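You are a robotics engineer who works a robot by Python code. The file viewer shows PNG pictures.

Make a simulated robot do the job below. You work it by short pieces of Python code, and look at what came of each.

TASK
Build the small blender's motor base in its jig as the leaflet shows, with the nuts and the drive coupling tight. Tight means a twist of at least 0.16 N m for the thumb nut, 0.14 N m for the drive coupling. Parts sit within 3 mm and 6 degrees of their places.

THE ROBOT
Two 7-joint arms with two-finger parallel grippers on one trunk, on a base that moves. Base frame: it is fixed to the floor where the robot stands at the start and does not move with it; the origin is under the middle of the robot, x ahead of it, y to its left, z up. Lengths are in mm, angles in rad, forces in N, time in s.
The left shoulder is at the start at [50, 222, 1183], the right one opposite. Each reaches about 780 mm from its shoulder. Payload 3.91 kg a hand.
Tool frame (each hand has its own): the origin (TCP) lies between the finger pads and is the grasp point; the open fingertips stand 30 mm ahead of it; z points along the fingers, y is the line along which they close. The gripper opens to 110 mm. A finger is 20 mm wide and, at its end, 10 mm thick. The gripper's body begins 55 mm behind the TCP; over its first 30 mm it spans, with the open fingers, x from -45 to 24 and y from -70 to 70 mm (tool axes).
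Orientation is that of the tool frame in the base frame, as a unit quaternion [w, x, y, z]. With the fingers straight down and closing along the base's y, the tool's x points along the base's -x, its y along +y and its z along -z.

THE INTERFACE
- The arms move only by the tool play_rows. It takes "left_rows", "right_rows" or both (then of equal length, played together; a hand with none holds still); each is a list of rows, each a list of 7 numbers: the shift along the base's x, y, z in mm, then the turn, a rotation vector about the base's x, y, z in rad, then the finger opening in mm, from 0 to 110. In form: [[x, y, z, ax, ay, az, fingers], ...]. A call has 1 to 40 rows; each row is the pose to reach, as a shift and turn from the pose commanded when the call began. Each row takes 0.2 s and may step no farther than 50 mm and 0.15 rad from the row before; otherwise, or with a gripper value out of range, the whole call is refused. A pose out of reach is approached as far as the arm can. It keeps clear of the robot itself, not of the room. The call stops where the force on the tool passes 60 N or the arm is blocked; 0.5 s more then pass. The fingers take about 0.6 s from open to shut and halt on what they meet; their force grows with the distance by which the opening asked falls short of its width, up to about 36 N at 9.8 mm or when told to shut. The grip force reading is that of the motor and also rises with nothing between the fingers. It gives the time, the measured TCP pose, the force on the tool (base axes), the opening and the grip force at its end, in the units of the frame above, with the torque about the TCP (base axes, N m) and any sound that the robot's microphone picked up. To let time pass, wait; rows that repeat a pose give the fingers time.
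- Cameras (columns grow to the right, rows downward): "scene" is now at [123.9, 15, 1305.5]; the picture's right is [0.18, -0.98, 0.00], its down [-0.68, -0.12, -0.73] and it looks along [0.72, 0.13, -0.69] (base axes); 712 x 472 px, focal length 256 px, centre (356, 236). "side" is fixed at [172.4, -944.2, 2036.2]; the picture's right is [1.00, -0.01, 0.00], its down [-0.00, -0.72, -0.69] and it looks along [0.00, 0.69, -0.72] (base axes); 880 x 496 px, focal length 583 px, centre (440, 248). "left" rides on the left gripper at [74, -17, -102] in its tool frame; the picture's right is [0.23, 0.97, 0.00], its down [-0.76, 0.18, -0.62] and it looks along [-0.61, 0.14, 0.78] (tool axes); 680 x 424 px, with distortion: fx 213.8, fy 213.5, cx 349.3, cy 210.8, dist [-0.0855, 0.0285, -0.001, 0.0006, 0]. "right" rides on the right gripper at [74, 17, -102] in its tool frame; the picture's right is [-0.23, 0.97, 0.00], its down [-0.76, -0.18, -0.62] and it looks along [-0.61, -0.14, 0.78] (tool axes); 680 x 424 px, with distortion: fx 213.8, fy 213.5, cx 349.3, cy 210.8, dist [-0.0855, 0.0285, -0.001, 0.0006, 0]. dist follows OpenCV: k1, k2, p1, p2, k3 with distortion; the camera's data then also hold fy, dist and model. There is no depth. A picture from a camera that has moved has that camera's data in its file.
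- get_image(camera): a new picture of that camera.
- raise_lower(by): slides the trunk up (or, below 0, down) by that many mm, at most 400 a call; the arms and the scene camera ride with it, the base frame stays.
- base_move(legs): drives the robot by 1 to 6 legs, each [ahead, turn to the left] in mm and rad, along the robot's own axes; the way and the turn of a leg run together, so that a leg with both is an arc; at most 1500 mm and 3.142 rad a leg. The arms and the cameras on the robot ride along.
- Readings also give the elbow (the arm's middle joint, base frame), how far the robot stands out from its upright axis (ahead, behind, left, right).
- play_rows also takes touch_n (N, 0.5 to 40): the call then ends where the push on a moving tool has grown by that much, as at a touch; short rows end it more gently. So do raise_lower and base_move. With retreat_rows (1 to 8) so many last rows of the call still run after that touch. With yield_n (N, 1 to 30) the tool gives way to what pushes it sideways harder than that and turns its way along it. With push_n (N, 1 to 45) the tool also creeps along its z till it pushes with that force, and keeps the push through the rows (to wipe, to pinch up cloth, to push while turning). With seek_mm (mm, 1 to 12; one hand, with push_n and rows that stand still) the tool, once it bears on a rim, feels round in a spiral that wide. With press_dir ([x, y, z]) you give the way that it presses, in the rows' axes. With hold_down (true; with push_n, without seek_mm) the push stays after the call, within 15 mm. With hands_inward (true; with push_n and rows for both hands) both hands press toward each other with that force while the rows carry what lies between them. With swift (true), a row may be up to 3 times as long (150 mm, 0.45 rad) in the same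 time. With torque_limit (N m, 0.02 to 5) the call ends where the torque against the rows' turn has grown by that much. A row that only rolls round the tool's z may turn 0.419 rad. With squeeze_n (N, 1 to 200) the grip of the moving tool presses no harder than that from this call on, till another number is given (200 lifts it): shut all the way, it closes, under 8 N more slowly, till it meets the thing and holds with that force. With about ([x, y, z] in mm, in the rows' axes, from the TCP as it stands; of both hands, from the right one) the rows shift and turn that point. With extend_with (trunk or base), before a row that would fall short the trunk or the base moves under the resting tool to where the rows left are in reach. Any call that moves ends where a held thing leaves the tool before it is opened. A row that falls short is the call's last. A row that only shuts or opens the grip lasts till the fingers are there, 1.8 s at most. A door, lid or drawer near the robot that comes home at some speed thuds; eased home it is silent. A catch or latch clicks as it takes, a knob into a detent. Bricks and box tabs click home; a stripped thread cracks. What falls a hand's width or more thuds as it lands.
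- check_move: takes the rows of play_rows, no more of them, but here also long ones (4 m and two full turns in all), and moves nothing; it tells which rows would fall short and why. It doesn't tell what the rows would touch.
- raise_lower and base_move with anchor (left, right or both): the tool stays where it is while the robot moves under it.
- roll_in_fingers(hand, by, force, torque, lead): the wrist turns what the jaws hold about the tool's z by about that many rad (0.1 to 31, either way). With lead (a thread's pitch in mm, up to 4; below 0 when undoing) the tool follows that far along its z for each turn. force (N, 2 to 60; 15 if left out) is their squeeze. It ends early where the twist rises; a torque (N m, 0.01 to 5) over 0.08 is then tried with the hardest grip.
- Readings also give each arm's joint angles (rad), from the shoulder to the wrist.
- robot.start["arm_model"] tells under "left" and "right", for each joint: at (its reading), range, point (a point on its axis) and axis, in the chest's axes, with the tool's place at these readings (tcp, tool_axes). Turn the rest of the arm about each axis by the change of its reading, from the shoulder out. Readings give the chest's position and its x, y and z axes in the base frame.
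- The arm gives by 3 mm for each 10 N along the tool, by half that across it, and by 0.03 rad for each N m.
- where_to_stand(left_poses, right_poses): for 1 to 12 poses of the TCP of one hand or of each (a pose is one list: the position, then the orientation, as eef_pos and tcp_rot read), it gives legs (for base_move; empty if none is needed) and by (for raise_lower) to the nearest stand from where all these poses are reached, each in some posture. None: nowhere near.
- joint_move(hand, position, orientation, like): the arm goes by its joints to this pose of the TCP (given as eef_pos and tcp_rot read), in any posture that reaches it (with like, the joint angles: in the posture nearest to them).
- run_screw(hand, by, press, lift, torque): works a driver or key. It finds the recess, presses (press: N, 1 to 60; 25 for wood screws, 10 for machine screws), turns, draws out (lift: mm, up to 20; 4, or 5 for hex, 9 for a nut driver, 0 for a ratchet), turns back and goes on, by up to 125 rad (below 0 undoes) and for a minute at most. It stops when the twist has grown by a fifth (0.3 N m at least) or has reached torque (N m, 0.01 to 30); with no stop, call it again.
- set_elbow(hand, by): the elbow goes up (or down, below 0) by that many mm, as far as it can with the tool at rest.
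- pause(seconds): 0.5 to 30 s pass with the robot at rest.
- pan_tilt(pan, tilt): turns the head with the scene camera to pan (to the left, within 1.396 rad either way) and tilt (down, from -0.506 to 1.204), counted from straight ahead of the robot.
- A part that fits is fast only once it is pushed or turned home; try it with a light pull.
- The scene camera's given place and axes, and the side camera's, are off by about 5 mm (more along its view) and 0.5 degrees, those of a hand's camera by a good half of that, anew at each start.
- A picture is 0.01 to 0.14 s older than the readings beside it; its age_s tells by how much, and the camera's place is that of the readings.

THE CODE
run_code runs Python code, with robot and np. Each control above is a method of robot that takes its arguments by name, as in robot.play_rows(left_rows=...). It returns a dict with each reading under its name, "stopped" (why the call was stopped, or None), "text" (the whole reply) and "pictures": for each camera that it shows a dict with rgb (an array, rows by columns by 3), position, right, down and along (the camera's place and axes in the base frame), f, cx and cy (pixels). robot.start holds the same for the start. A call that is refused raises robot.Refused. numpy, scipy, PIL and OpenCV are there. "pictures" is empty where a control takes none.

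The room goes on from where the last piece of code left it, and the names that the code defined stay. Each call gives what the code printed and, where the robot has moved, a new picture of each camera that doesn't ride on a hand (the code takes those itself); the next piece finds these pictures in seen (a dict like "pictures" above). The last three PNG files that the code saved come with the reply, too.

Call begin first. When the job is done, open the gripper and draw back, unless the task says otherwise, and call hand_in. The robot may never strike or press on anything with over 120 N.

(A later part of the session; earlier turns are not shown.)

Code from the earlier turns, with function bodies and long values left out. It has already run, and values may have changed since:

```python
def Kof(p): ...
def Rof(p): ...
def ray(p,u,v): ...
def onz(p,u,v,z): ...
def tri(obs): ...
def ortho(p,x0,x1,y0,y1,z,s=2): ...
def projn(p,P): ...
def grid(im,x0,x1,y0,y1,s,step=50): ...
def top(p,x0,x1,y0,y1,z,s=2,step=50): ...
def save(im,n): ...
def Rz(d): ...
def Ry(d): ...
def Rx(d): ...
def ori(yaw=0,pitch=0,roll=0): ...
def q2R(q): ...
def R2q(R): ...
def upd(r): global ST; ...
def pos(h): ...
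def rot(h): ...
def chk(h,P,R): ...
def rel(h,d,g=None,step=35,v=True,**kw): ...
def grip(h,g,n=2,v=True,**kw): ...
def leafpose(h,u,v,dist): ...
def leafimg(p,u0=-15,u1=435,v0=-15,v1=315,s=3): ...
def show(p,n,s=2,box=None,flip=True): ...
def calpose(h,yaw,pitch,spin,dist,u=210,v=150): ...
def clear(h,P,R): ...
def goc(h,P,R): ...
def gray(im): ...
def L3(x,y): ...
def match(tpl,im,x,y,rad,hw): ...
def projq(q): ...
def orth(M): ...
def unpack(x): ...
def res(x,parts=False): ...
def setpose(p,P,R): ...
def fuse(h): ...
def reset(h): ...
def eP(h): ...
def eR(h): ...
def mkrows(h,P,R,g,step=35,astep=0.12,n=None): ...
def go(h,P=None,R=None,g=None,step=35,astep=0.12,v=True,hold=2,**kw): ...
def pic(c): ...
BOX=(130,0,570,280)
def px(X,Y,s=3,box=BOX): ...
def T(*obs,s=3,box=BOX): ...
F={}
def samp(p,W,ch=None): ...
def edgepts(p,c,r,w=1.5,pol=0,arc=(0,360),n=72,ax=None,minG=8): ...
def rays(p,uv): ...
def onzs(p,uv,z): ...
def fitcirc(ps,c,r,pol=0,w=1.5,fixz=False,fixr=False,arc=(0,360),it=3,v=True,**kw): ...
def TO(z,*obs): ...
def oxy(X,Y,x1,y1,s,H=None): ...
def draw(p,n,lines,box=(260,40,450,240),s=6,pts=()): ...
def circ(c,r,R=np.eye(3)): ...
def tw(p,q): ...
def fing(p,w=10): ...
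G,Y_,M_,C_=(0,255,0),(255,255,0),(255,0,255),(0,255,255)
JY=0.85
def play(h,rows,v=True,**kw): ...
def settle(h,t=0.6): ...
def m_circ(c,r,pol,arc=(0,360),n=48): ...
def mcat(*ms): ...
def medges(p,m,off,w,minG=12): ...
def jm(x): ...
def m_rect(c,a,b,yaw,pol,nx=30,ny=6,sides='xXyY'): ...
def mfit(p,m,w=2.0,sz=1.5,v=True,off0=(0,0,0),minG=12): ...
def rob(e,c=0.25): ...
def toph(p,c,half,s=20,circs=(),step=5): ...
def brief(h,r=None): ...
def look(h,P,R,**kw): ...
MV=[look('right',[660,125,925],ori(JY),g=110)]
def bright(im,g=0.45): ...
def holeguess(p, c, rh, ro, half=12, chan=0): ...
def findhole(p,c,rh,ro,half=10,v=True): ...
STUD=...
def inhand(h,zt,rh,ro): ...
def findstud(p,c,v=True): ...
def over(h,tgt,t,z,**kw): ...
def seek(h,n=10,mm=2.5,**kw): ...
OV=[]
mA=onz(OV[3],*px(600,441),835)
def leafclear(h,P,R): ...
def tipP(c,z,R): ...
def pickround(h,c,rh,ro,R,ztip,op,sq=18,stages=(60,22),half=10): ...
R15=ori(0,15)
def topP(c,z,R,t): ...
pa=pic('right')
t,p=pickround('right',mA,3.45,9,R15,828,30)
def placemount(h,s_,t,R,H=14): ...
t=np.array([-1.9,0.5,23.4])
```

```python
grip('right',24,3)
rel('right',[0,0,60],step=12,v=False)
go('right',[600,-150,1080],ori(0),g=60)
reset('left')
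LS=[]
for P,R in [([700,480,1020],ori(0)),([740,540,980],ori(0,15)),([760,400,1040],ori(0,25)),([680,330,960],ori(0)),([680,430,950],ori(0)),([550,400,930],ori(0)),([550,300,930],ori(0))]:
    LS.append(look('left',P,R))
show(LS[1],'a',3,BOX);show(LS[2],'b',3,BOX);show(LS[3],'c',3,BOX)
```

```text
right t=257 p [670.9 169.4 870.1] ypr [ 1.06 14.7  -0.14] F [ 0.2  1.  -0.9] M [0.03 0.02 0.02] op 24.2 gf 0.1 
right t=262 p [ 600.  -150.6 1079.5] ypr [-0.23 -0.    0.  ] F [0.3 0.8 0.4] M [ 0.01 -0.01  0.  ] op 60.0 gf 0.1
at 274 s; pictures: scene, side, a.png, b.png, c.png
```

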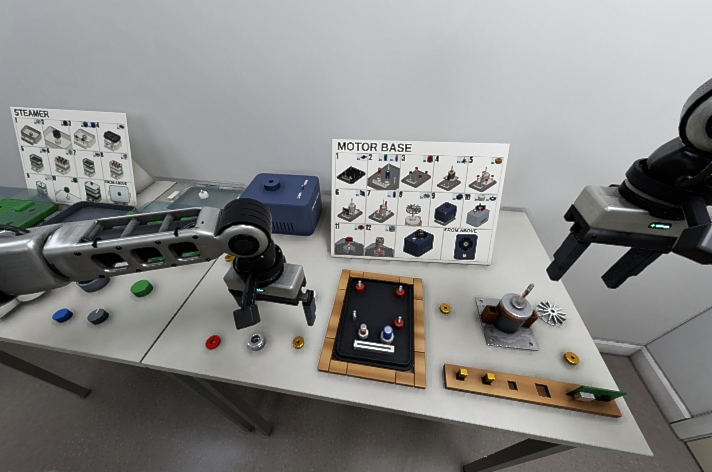

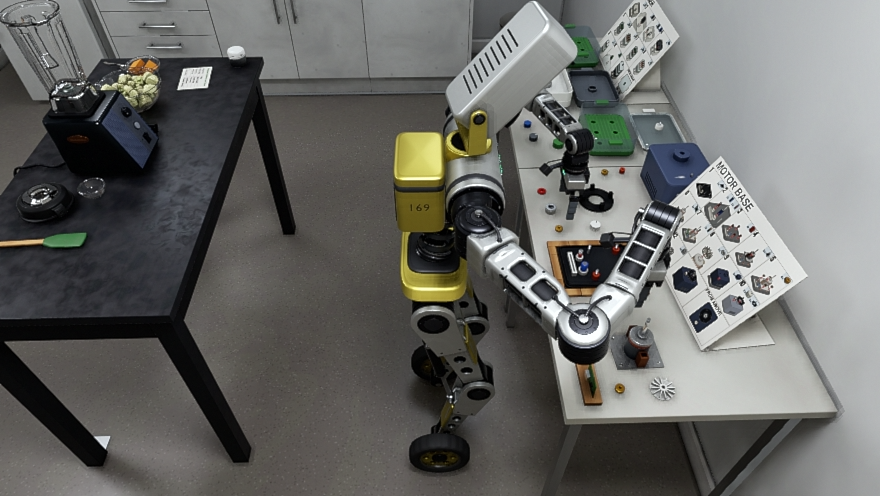

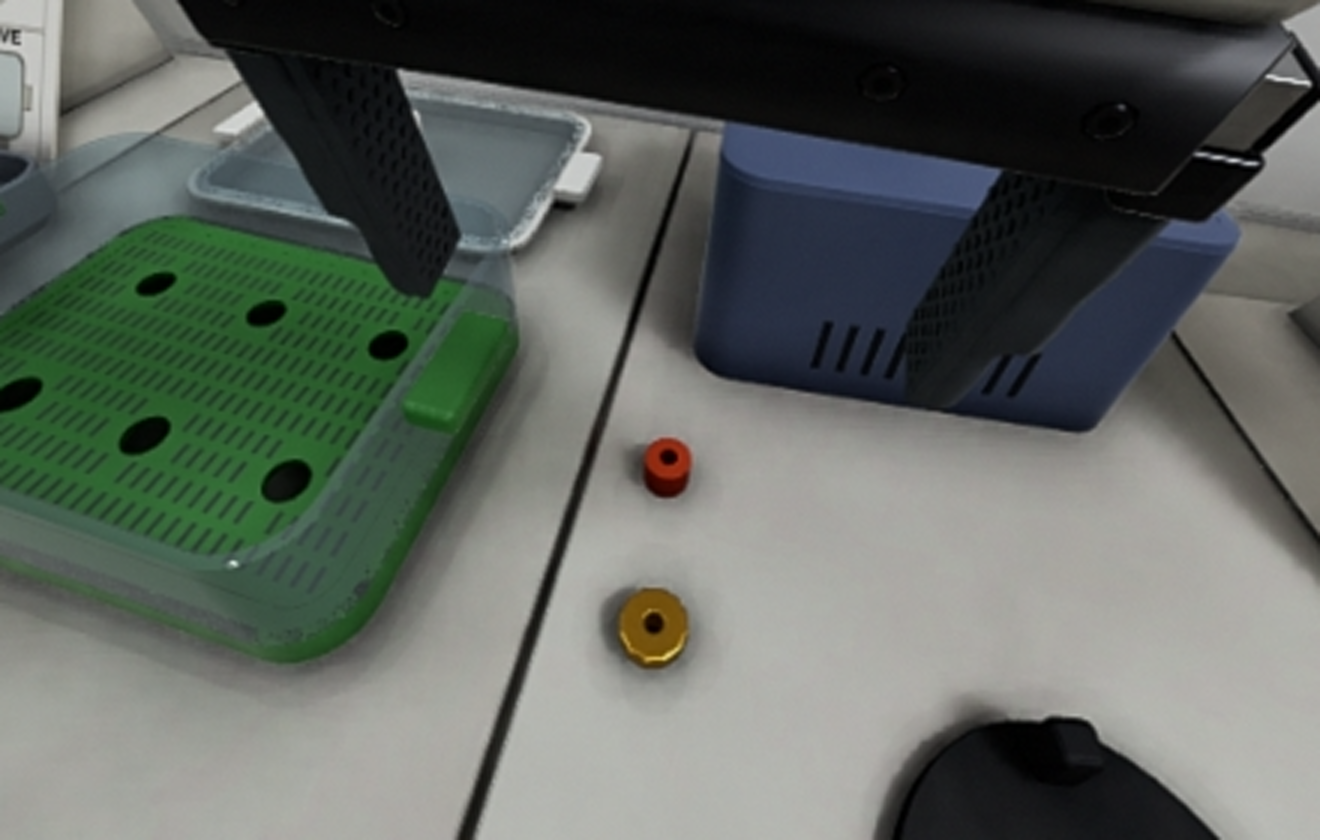

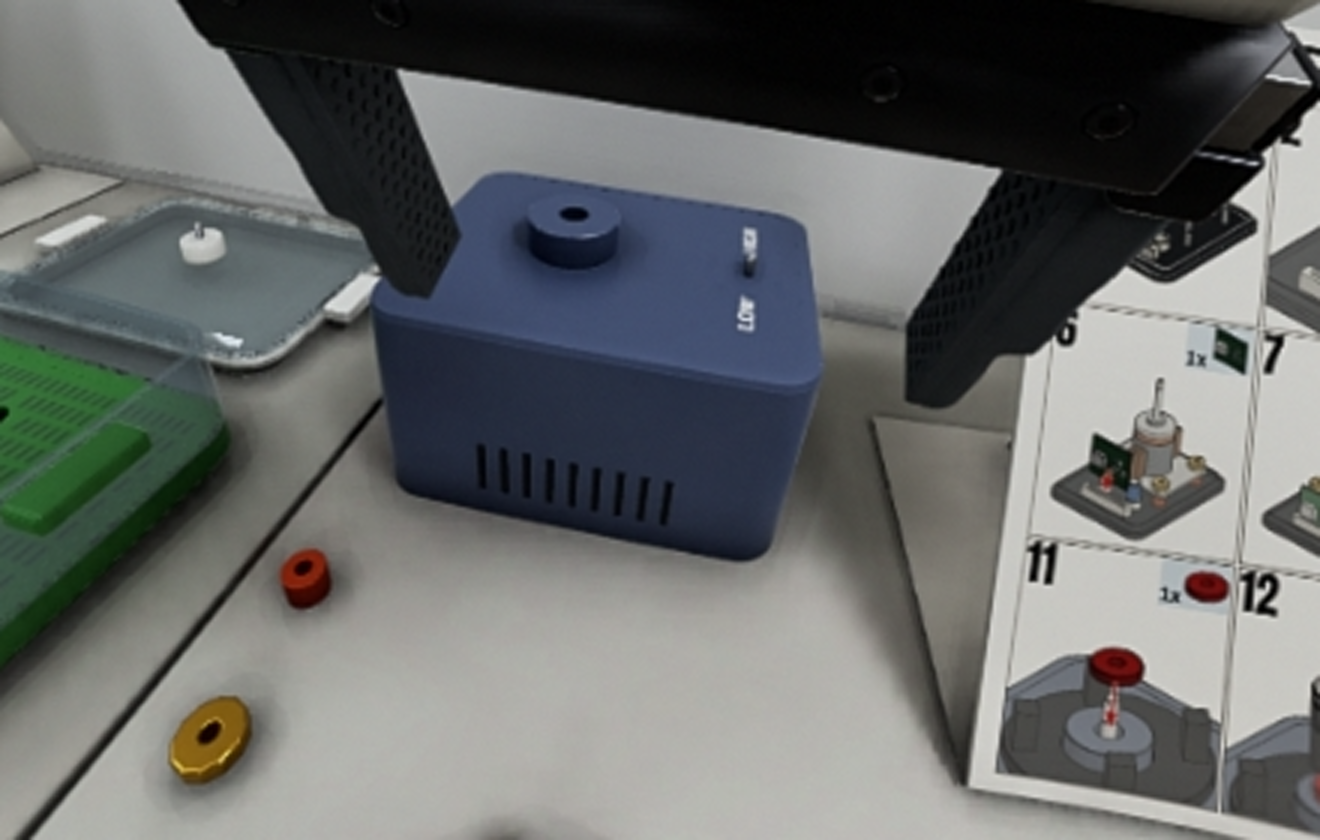

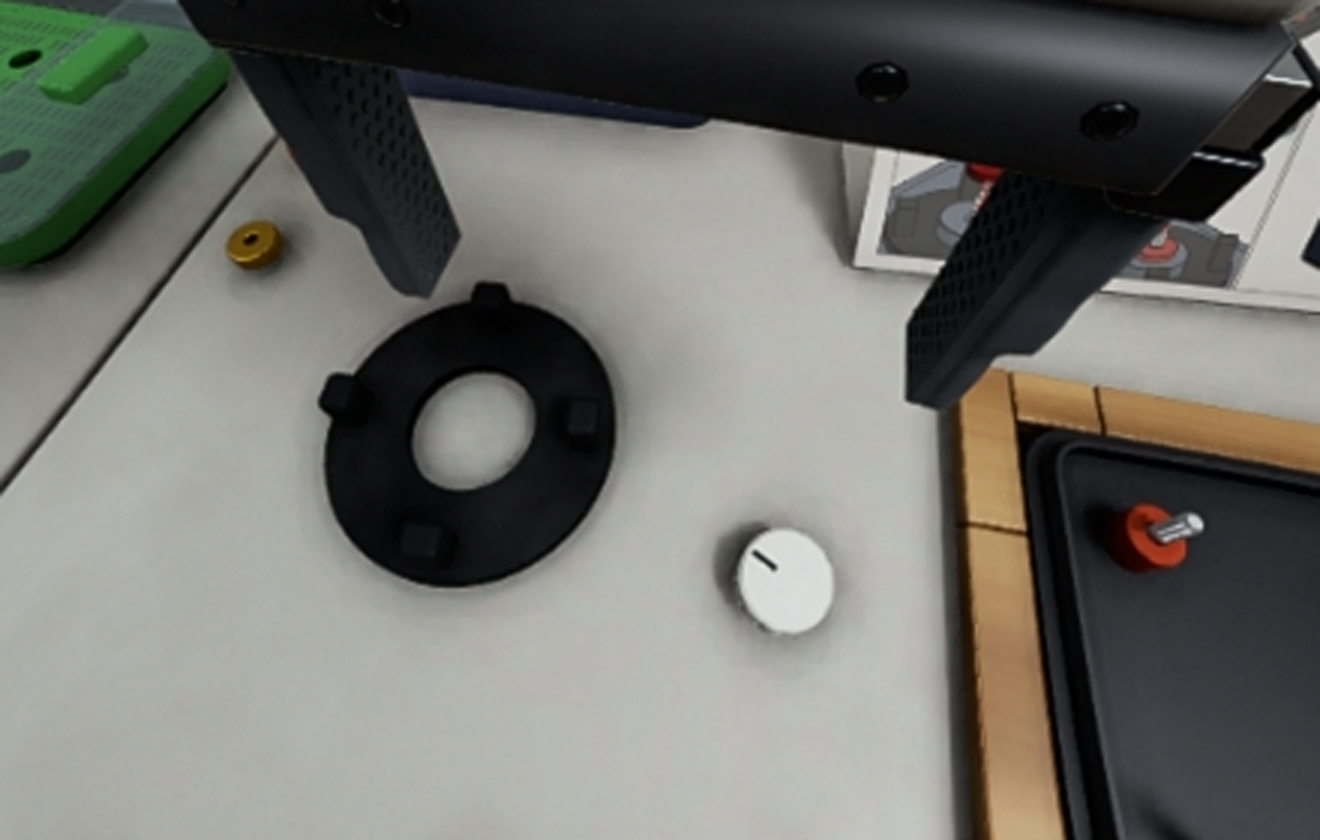

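```python
a,b,c=LS[1],LS[2],LS[3]
mC=onz(a,*px(668,457),835);print('mC',mC,T((a,668,457),(b,303,568)))
nC=onz(a,*px(654,622),831);print('nC',nC,T((a,654,622),(b,209,734),(c,250,239)))
print('housing bottom',onz(b,*px(412,496),821),onz(b,*px(745,561),821),onz(a,*px(720,377),821),onz(a,*px(1080,432),821))
print('housing top right-front',T((a,1215,248),(b,800,388)))
print('green handle',T((a,452,420),(b,42,522),(c,76,92)),T((a,505,320),(b,150,430),(c,146,37)))
print('bowl',onz(a,*px(385,600),821),onz(a,*px(518,345),821))
print('leaflet corner',onz(b,*px(966,788),821),onz(c,*px(853,266),821))
save(top(LS[0],600,1000,250,720,821,2.5,25),'a')
show(LS[5],'b',3,BOX);show(LS[6],'c',3,BOX)
```

```text
mC [783.7  540.39 835.  ] (array([783.98, 540.38, 833.97]), array([0.31, 0.31]))
nC [725.65 532.34 831.  ] (array([724.77, 532.07, 832.23]), array([0.47, 0.7 , 0.3 ]))
housing bottom [838.71 522.3  821.  ] [850.35 355.51 821.  ] [839.51 526.4  821.  ] [849.71 359.21 821.  ]
housing top right-front (array([861.69, 350.56, 923.63]), array([0.45, 0.45]))
green handle (array([745.11, 603.66, 888.85]), array([0.28, 0.49, 0.73])) (array([789.02, 606.03, 887.01]), array([0.68, 0.72, 1.01]))
bowl [712.65 623.52 821.  ] [832.38 623.69 821.  ]
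leaflet corner [779.21 265.53 821.  ] [780.12 265.44 821.  ]
at 274 s; pictures: a.png, b.png, c.png
```

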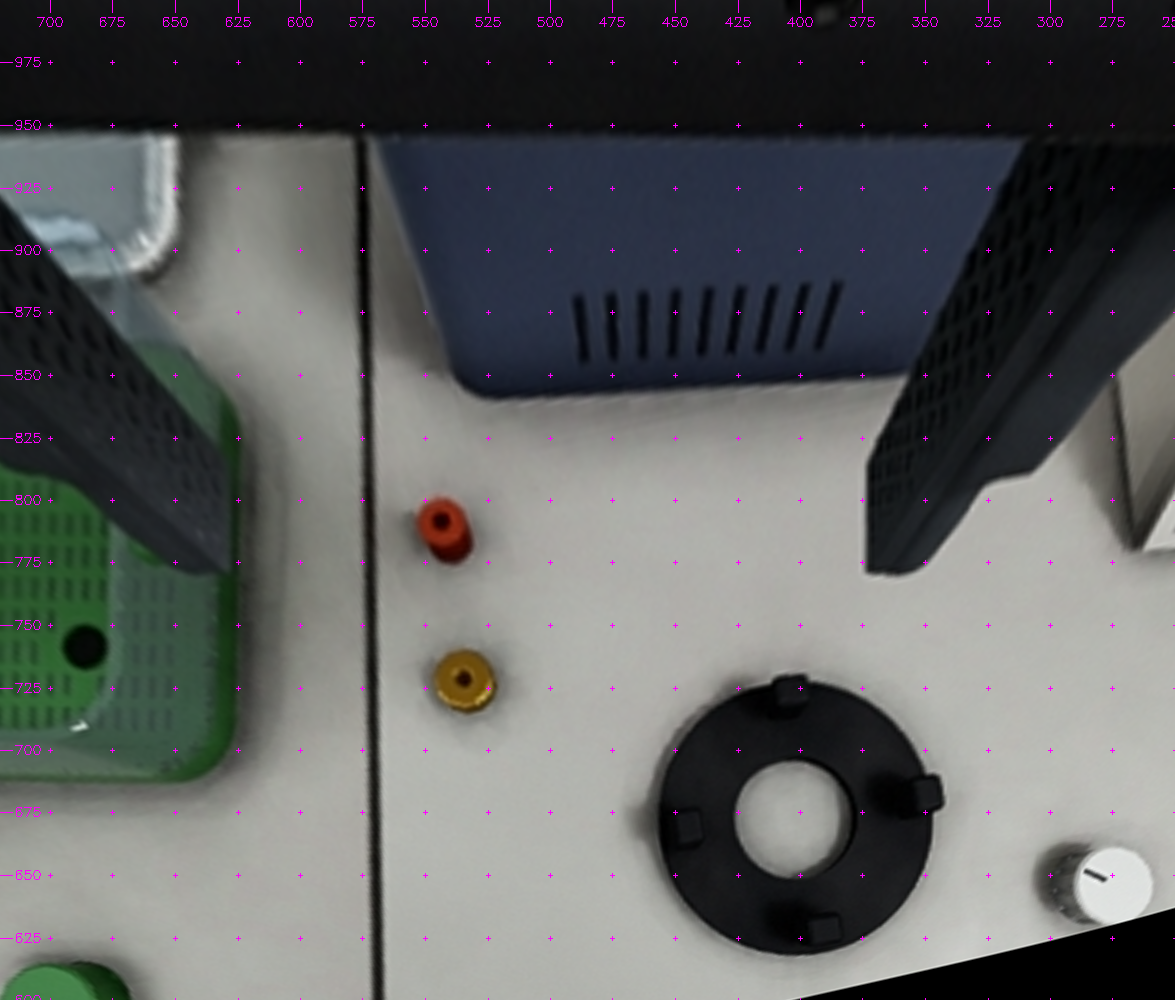

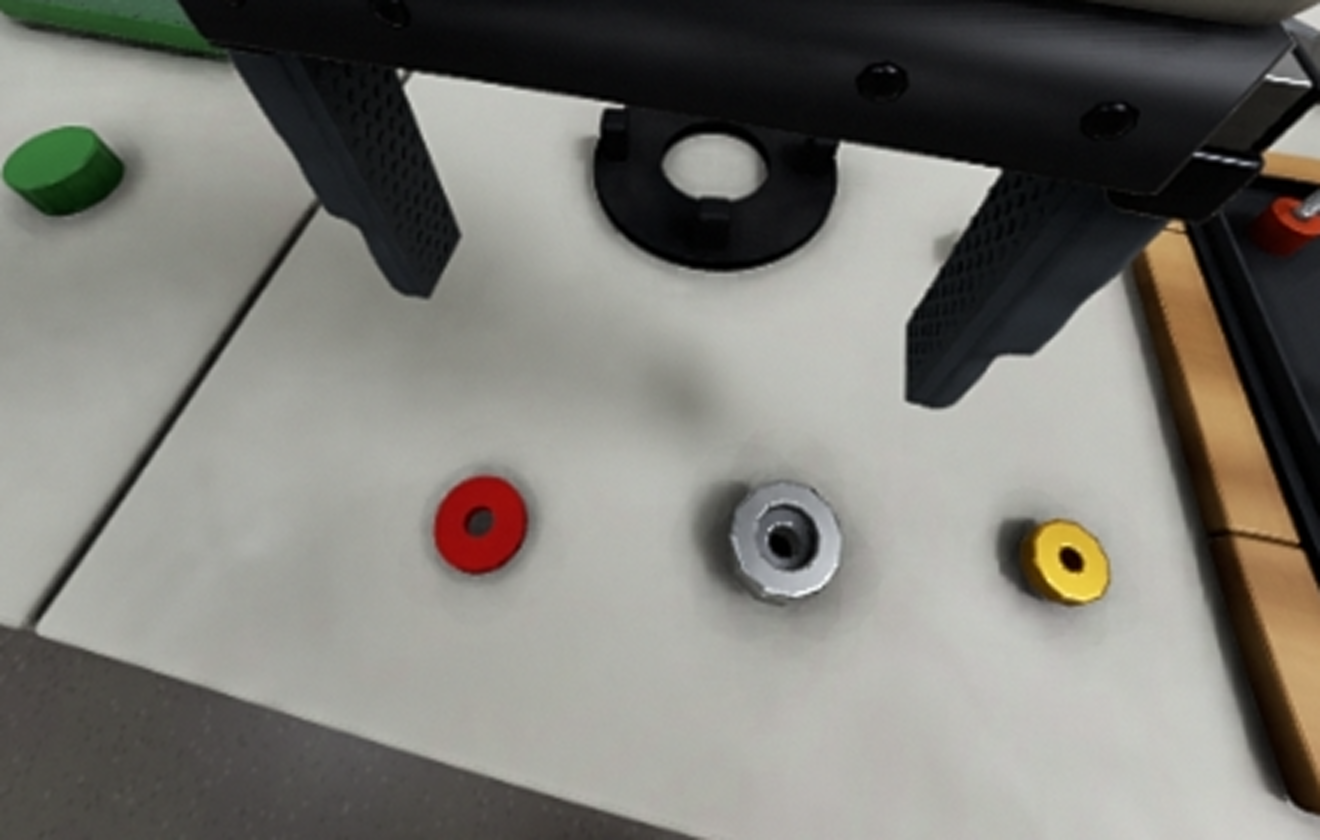

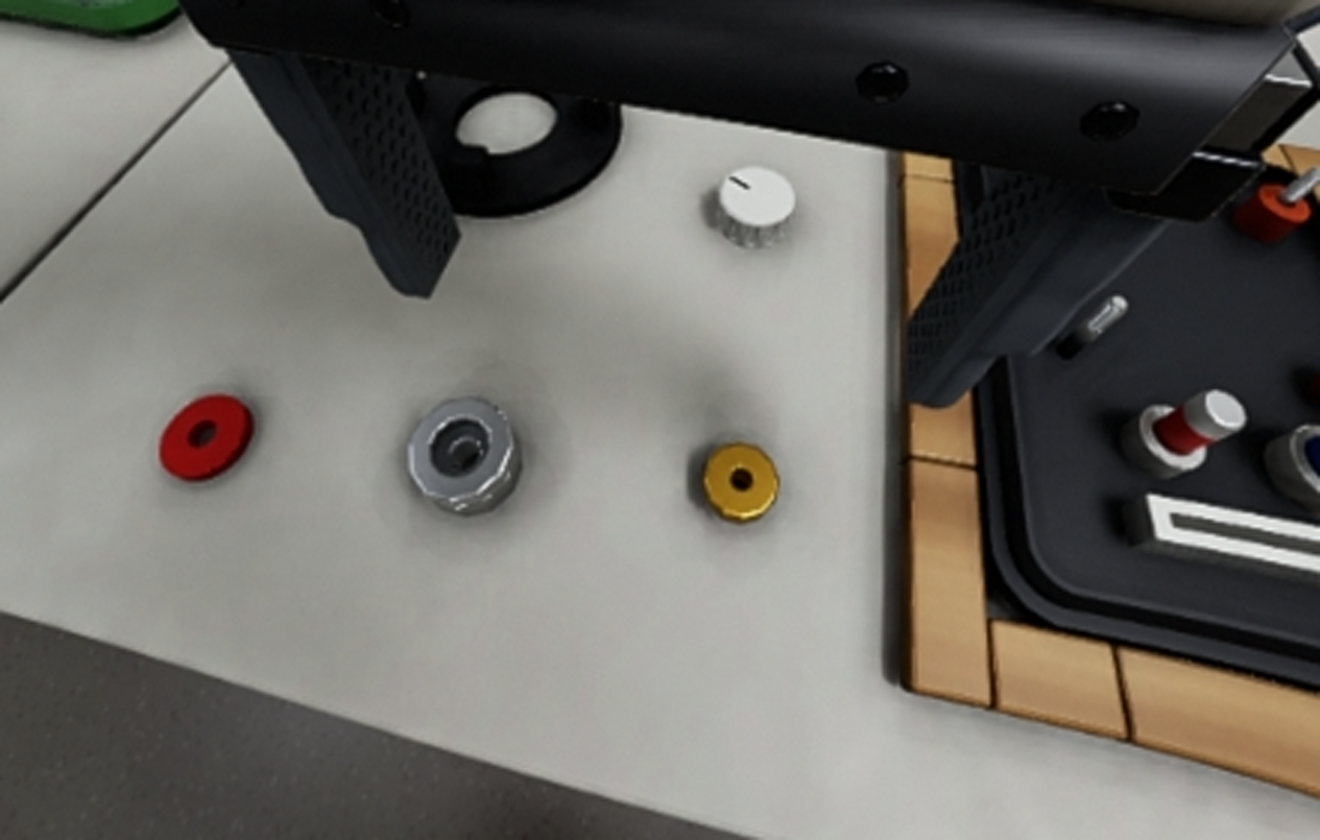

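```python
R10=ori(0,10)
go('left',[700,500,1000],R10,g=30)
print(chk('left',tipP(mC,828,R10),R10))
t,p=pickround('left',mC,3.45,9,R10,828,30)
draw(p,'a',fing(p)+[(circ(tw(p,t)[0],9),Y_)],(270,60,420,220),5);
```

```text
left t=276 p [701.3 500.6 999.4] ypr [-0.36 10.1   0.15] F [0.2 0.8 0.4] M [-0.02  0.01  0.  ] op 29.5 gf 0.0 
every row is in reach
hole [783.8  540.33 835.     3.56] score 0.97
hole [783.35 539.31 835.     3.52] score 0.73
hole [783.61 539.77 835.     3.6 ] score 0.84
before grip [-0.47  0.55  0.02]
left t=283 p [777.7 539.  857.5] ypr [ 0.11 10.1   0.11] F [0.7 0.9 0.7] M [0.   0.01 0.02] op 15.9 gf 17.9 
in hand [-1.67  0.54 23.13] [-1.92  0.19 23.17] 0.62 op 15.9
at 285 s; pictures: scene, side, a.png
```

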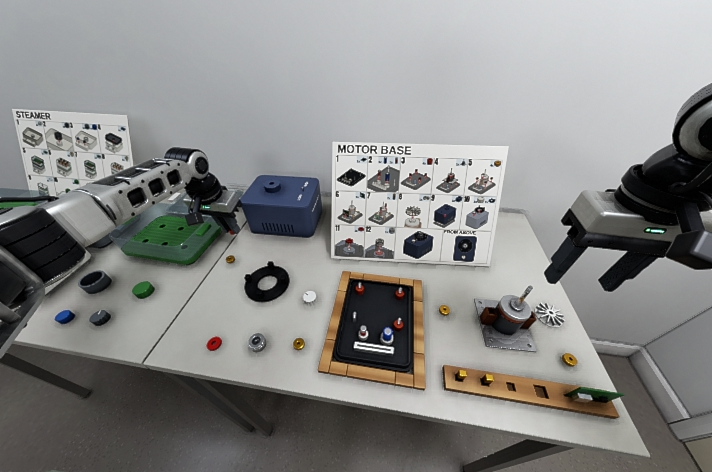

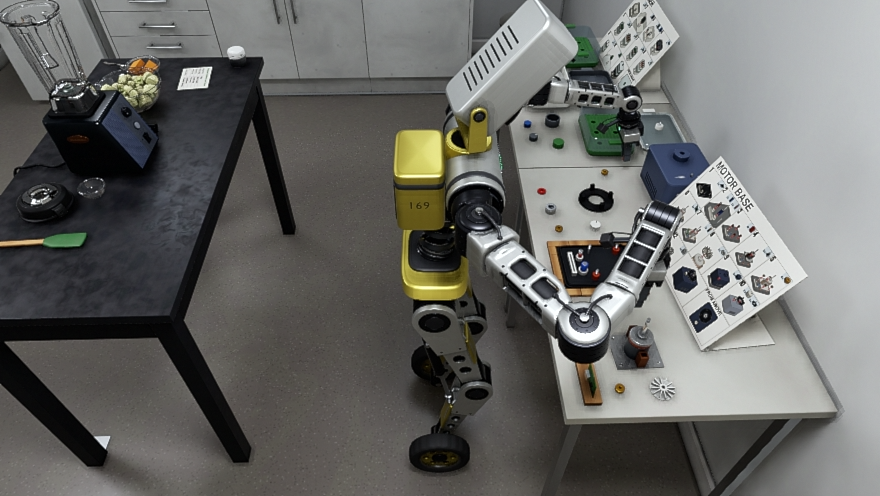

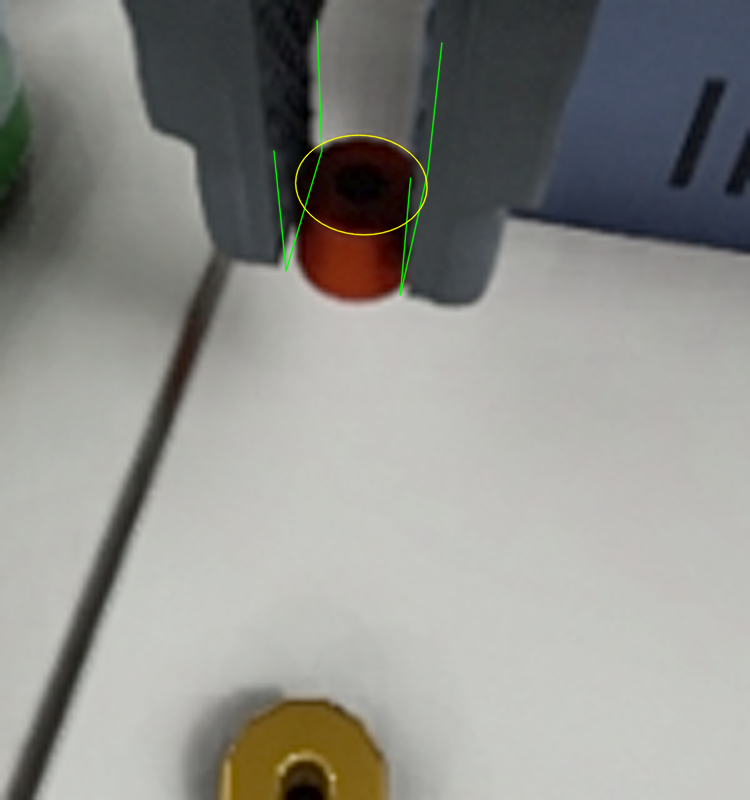

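```python
go('left',[740,500,970],v=False);go('left',[600,170,970],ori(JY,10))
placemount('left',STUD['FL'],t,ori(JY,10))
```

```text
left t=289 p [599.3 169.6 970.7] ypr [ 0.94 10.1  -0.2 ] F [0.3 0.  0.4] M [-0.01 -0.03  0.  ] op 15.9 gf 17.5 
stud [603.62 168.67 865.  ] vs [603.7 169.8 865. ]
left t=296 p [597.3 168.5 870.7] ypr [ 0.94 10.1  -0.2 ] F [-0.2  0.2  0.2] M [ 0.01 -0.01  0.  ] op 15.9 gf 17.8 STOP stopped in row 20 (left hand): the force on the tool changed by as much as was asked; the commanded pose now lies on the row's line, as far 
top z 848.2236160701926
top of part [603.26 168.7  848.21]
at 297 s; pictures: scene, side, a.png
```

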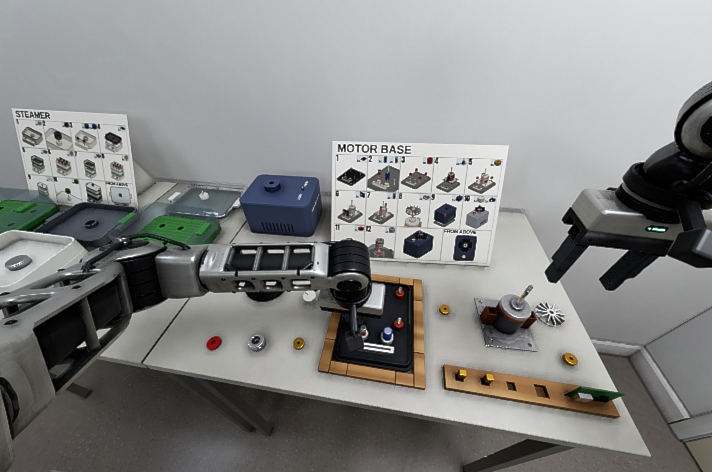

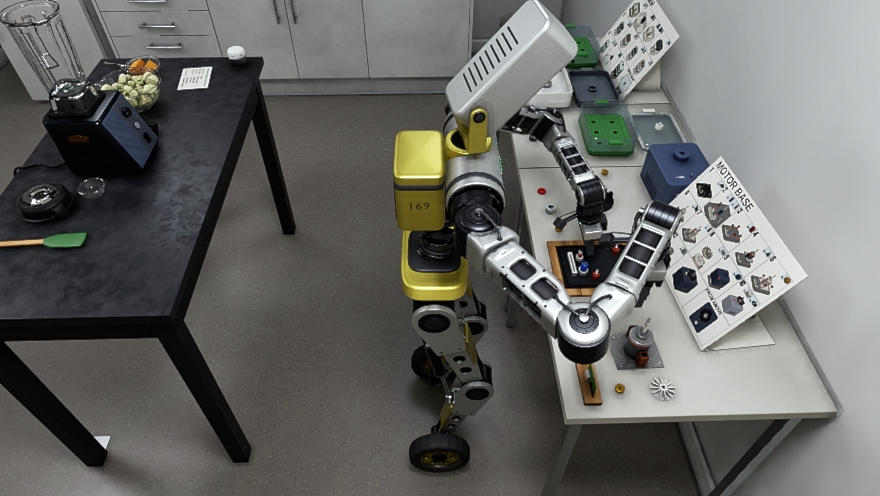

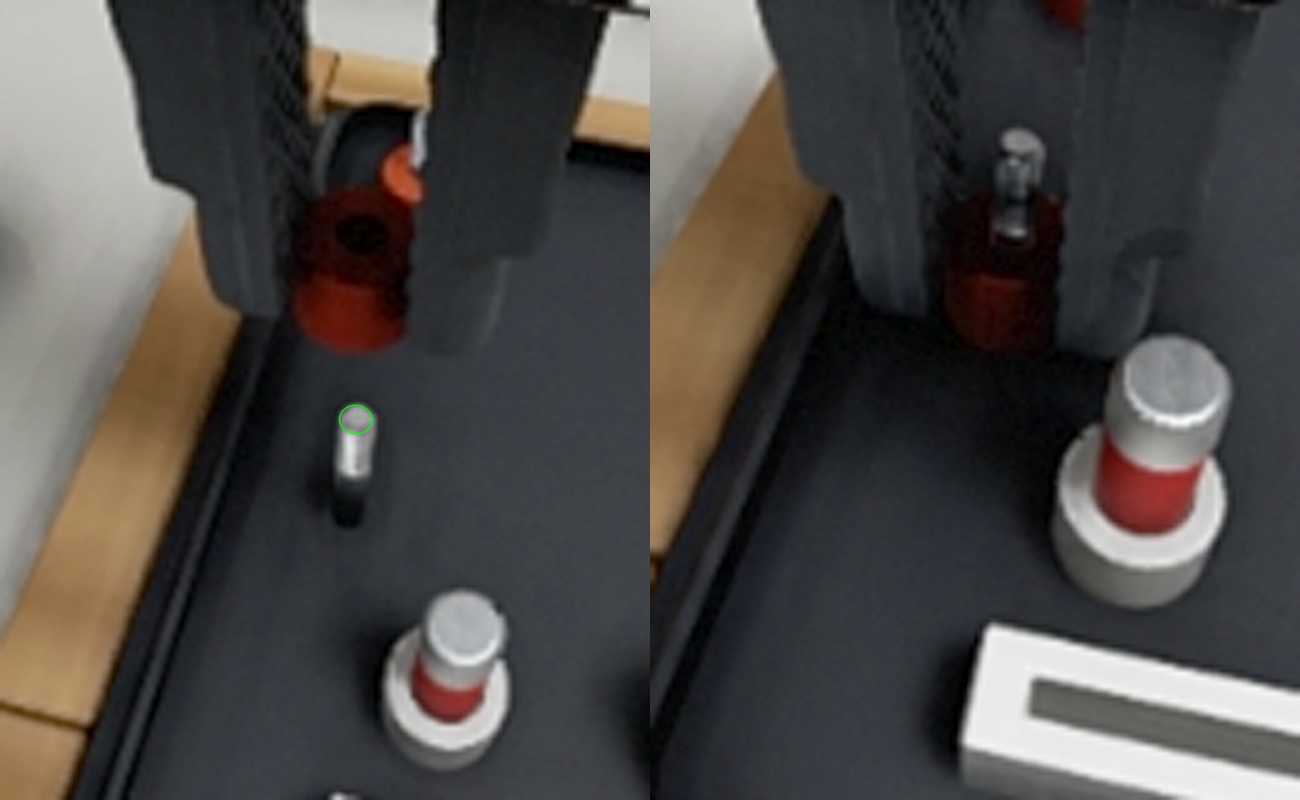

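```python
grip('left',24,3)
rel('left',[0,0,60],step=12,v=False)
go('left',[560,380,1060],ori(0),g=60)
go('right',[660,-150,1030],ori(0),g=110,squeeze_n=200)
OV2=[look('right',[700,-150,1000],ori(0)),look('right',[660,-150,1000],ori(-45)),look('right',[660,-150,1000],ori(-87))]
show(OV2[0],'a',4,(200,0,520,240));show(OV2[2],'b',4,(200,0,520,240));show(OV[0],'c',4,(140,0,460,240))
```

```text
left t=298 p [598.1 168.3 870.3] ypr [ 0.82  9.98 -0.19] F [-0.3 -0.8  0.3] M [-0.01 -0.01  0.01] op 24.2 gf 0.0 
left t=301 p [ 559.9  380.7 1060. ] ypr [ 0.11 -0.23  0.11] F [-0.6 -0.8  0.7] M [-0.02 -0.03 -0.05] op 60.0 gf 0.1 
right t=302 p [ 659.7 -151.4 1031.8] ypr [-0.23 -0.11 -0.  ] F [ 0.2 -0.2  1.1] M [ 0.01 -0.04  0.02] op 109.3 gf 0.2
at 308 s; pictures: scene, side, a.png, b.png, c.png
```

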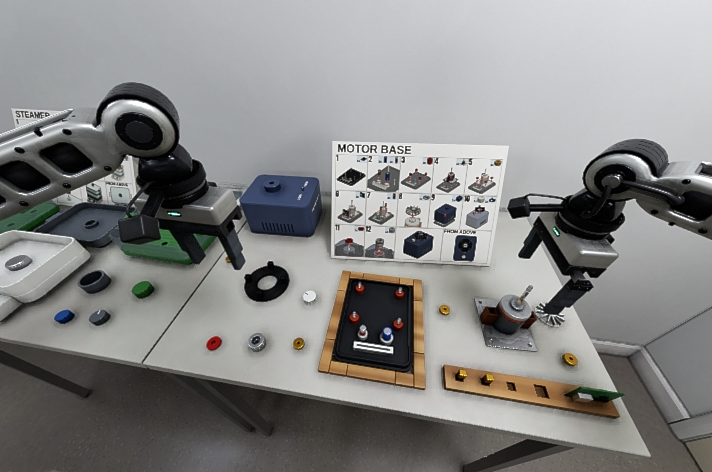

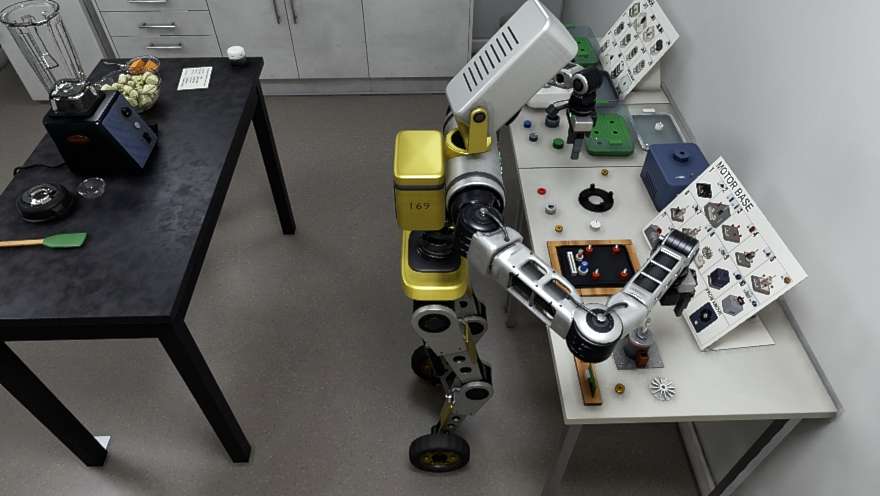

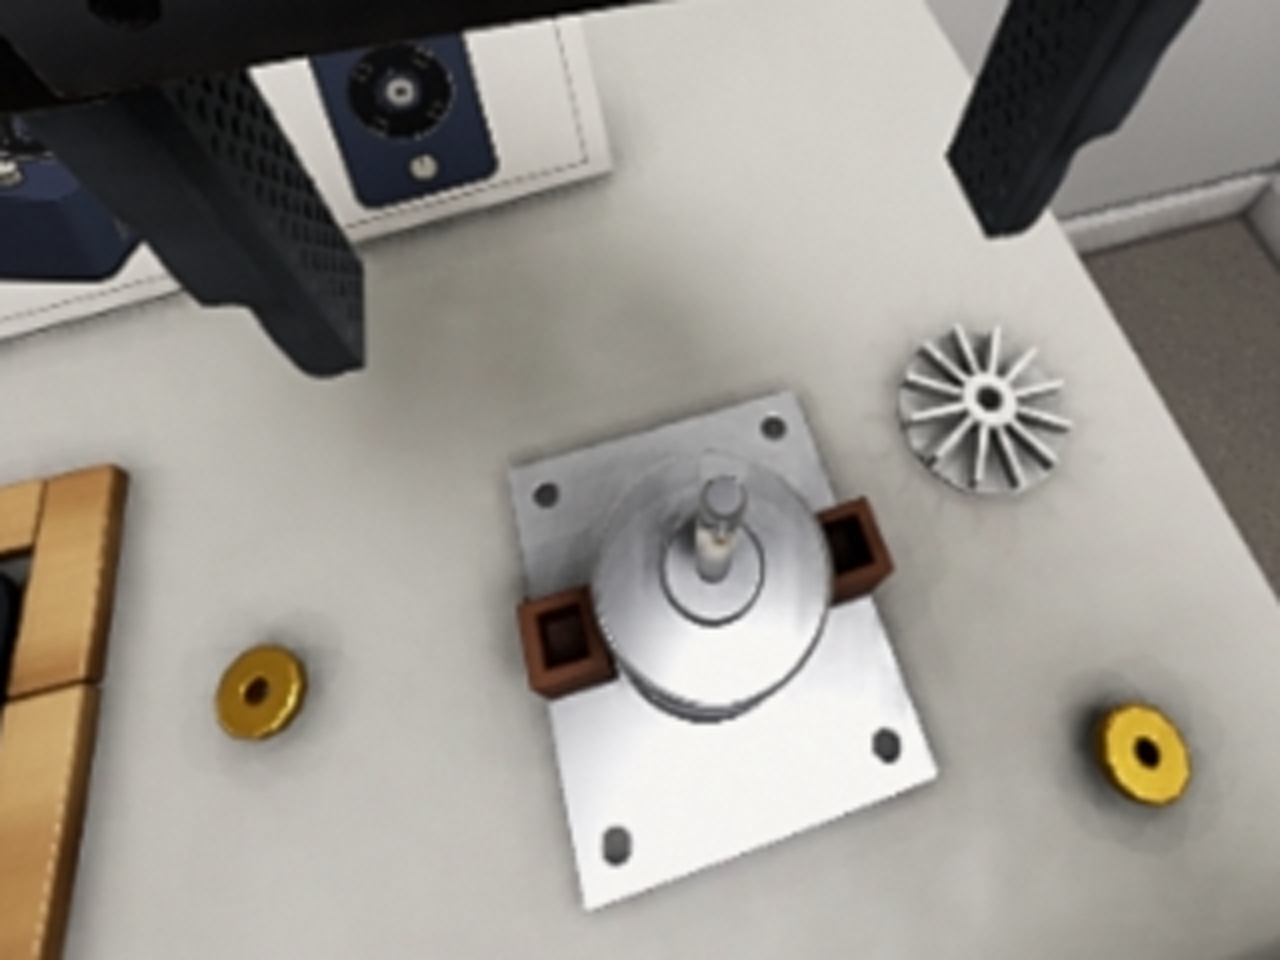

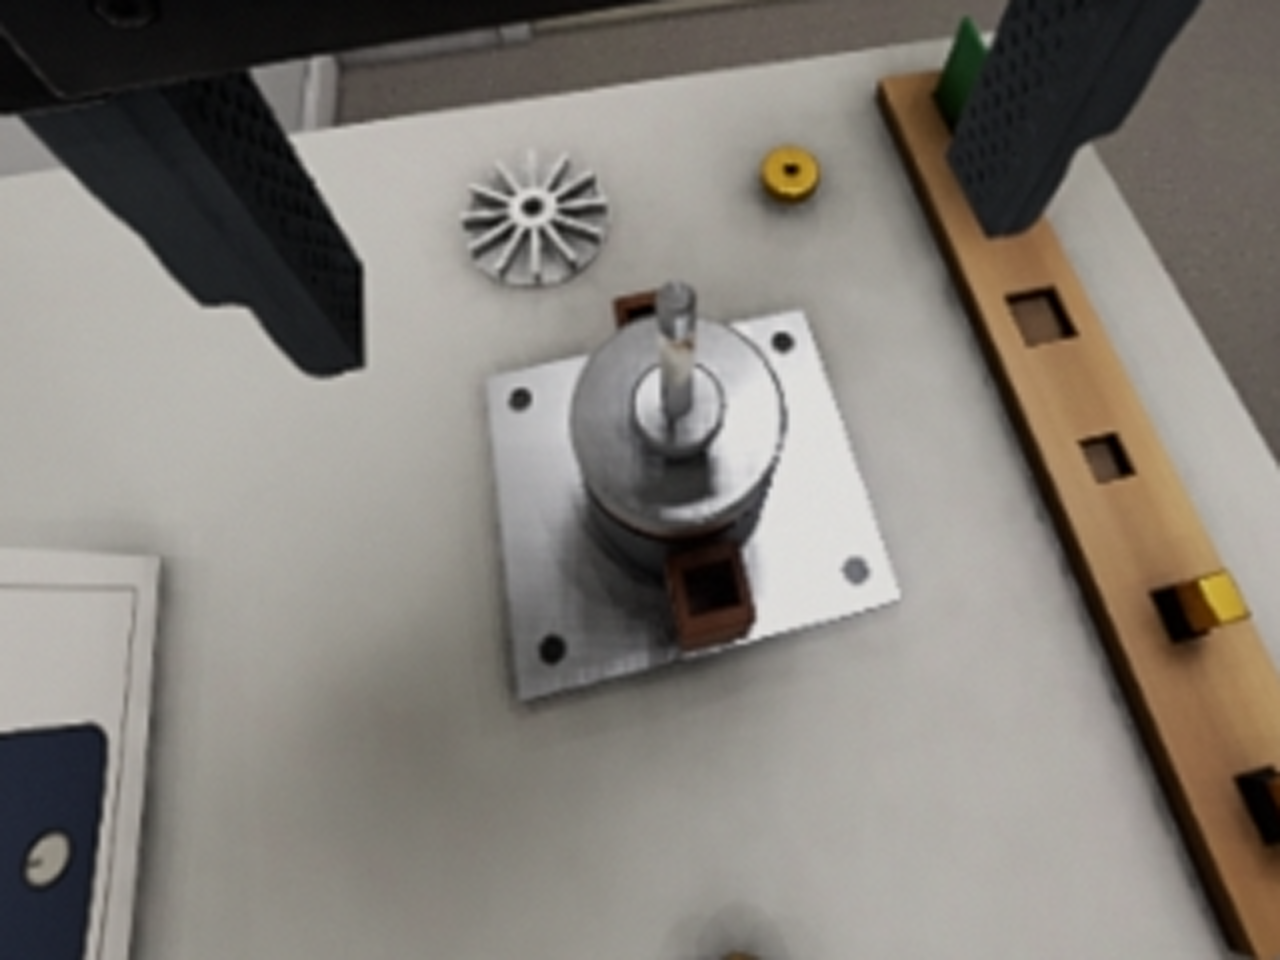

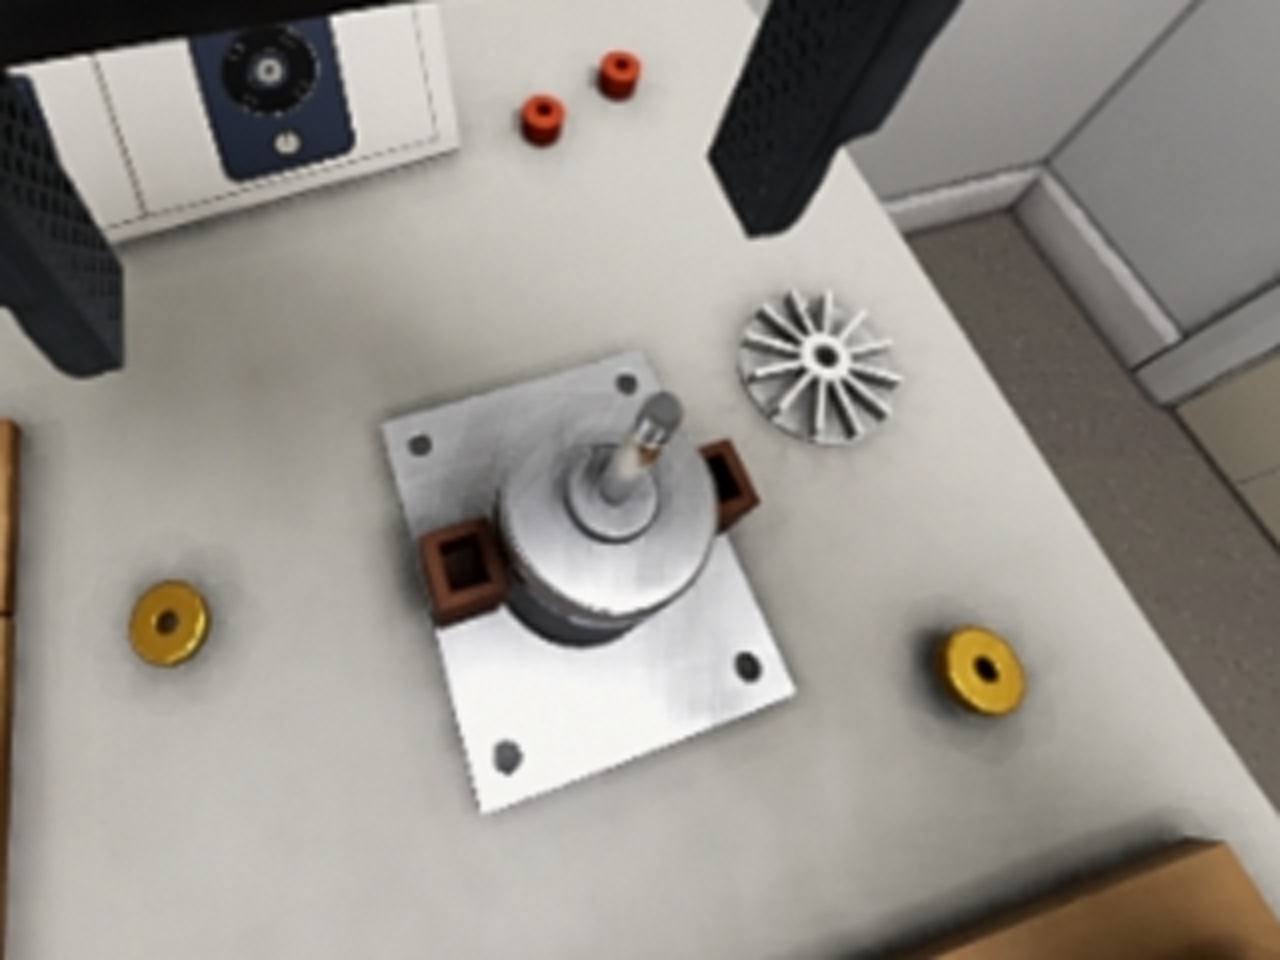

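```python
Bm=(200,0,520,240);Bn=(140,0,460,240)
A=lambda X,Y:(OV2[0],*px(X,Y,4,Bm));B=lambda X,Y:(OV2[2],*px(X,Y,4,Bm));C=lambda X,Y:(OV[0],*px(X,Y,4,Bn));D=lambda X,Y:(OV[1],*px(X,Y));E=lambda X,Y:(MV[4],*px(X,Y))
for n,o in dict(hFL=[A(617,845),B(855,570),C(507,756),D(473,754),E(861,593)],hFR=[A(886,745),B(782,342),C(747,666),D(677,684),E(1163,759)],hBL=[A(546,494),B(552,649),C(420,444),D(447,497),E(944,325)],hBR=[A(773,427),B(520,398),C(626,383),D(618,451)],
 shaft=[A(724,496),B(676,296),C(661,410),D(484,506)],boss=[A(713,570),B(678,403),C(613,492),D(525,553),E(1197,413)],holdL=[A(563,636),B(709,584),C(461,561),E(958,395)],fan=[A(989,398),B(533,206),C(826,356),D(775,431),(OV[3],*px(873,744))],nR=[A(1147,751),B(791,170),C(987,669),D(864,692)],n1=[A(256,690),C(167,622),D(223,640)]).items():
    F[n],e=tri(o);print(n,F[n],e)
Hs=np.array([F[k] for k in('hFL','hFR','hBL','hBR')]);MC=Hs.mean(0);print(MC)
print(np.degrees(np.arctan2(*(Hs[2]+Hs[3]-Hs[0]-Hs[1])[[1,0]])),np.linalg.norm(Hs[2]+Hs[3]-Hs[0]-Hs[1])/2,np.degrees(np.arctan2(*(Hs[0]+Hs[2]-Hs[1]-Hs[3])[[1,0]]))-90,np.linalg.norm(Hs[0]+Hs[2]-Hs[1]-Hs[3])/2)
ov=OV2+OV[:3]
for k in('hFL','hFR','hBL','hBR'): fitcirc(ov,F[k],3.5,pol=1)
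fitcirc(ov,F['shaft'],3.5)
lines=lambda q:[(circ([*MC[:2],z],r),c) for z,r,c in[(F['boss'][2],10,G),(F['boss'][2]-6,25,Y_),(F['shaft'][2],3.5,M_),(824,25,C_)]]
draw(MV[4],'a',lines(0),(110,40,300,220),6);draw(OV2[2],'b',lines(0),(280,50,420,190),7);
```

```text
hFL [ 613.61 -113.86  822.89] [0.37 0.51 0.94 0.18 0.48]
hFR [ 617.92 -189.53  822.82] [0.14 0.59 1.24 0.43 0.43]
hBL [ 705.35 -108.6   823.27] [0.27 0.61 0.64 0.4  0.29]
hBR [ 709.59 -184.59  823.06] [0.29 0.86 1.23 0.5 ]
shaft [ 661.7  -149.17  952.09] [0.25 0.72 1.15 0.43]
boss [ 661.   -149.21  894.73] [0.6  0.24 1.04 0.63 0.76]
holdL [ 659.53 -111.48  861.9 ] [0.17 0.85 1.55 0.79]
fan [ 699.2  -254.5   832.27] [0.22 0.89 1.12 0.38 0.48]
nR [ 599.3  -254.81  831.42] [0.43 0.88 0.98 0.5 ]
n1 [668.01 -23.58 830.48] [0.34 0.12 0.22]
[ 661.62 -149.14  823.01]
3.1873365211414955 91.84417259406545 3.2254988622042617 75.94820942136786
circ [ 613.63 -114.06  823.62    3.87] n [72, 72, 72, 65, 72, 72] mad 0.29
circ [ 617.95 -189.58  823.95    3.81] n [72, 72, 72, 32, 72, 72] mad 0.20
circ [ 704.99 -108.84  823.99    3.7 ] n [72, 72, 72, 66, 72, 72] mad 0.20
circ [ 709.24 -184.71  824.01    3.71] n [72, 63, 72, 33, 72, 20] mad 0.20
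circ [ 661.57 -149.29  951.98    4.  ] n [39, 69, 62, 61, 67, 66] mad 0.21
at 308 s; pictures: a.png, b.png
```

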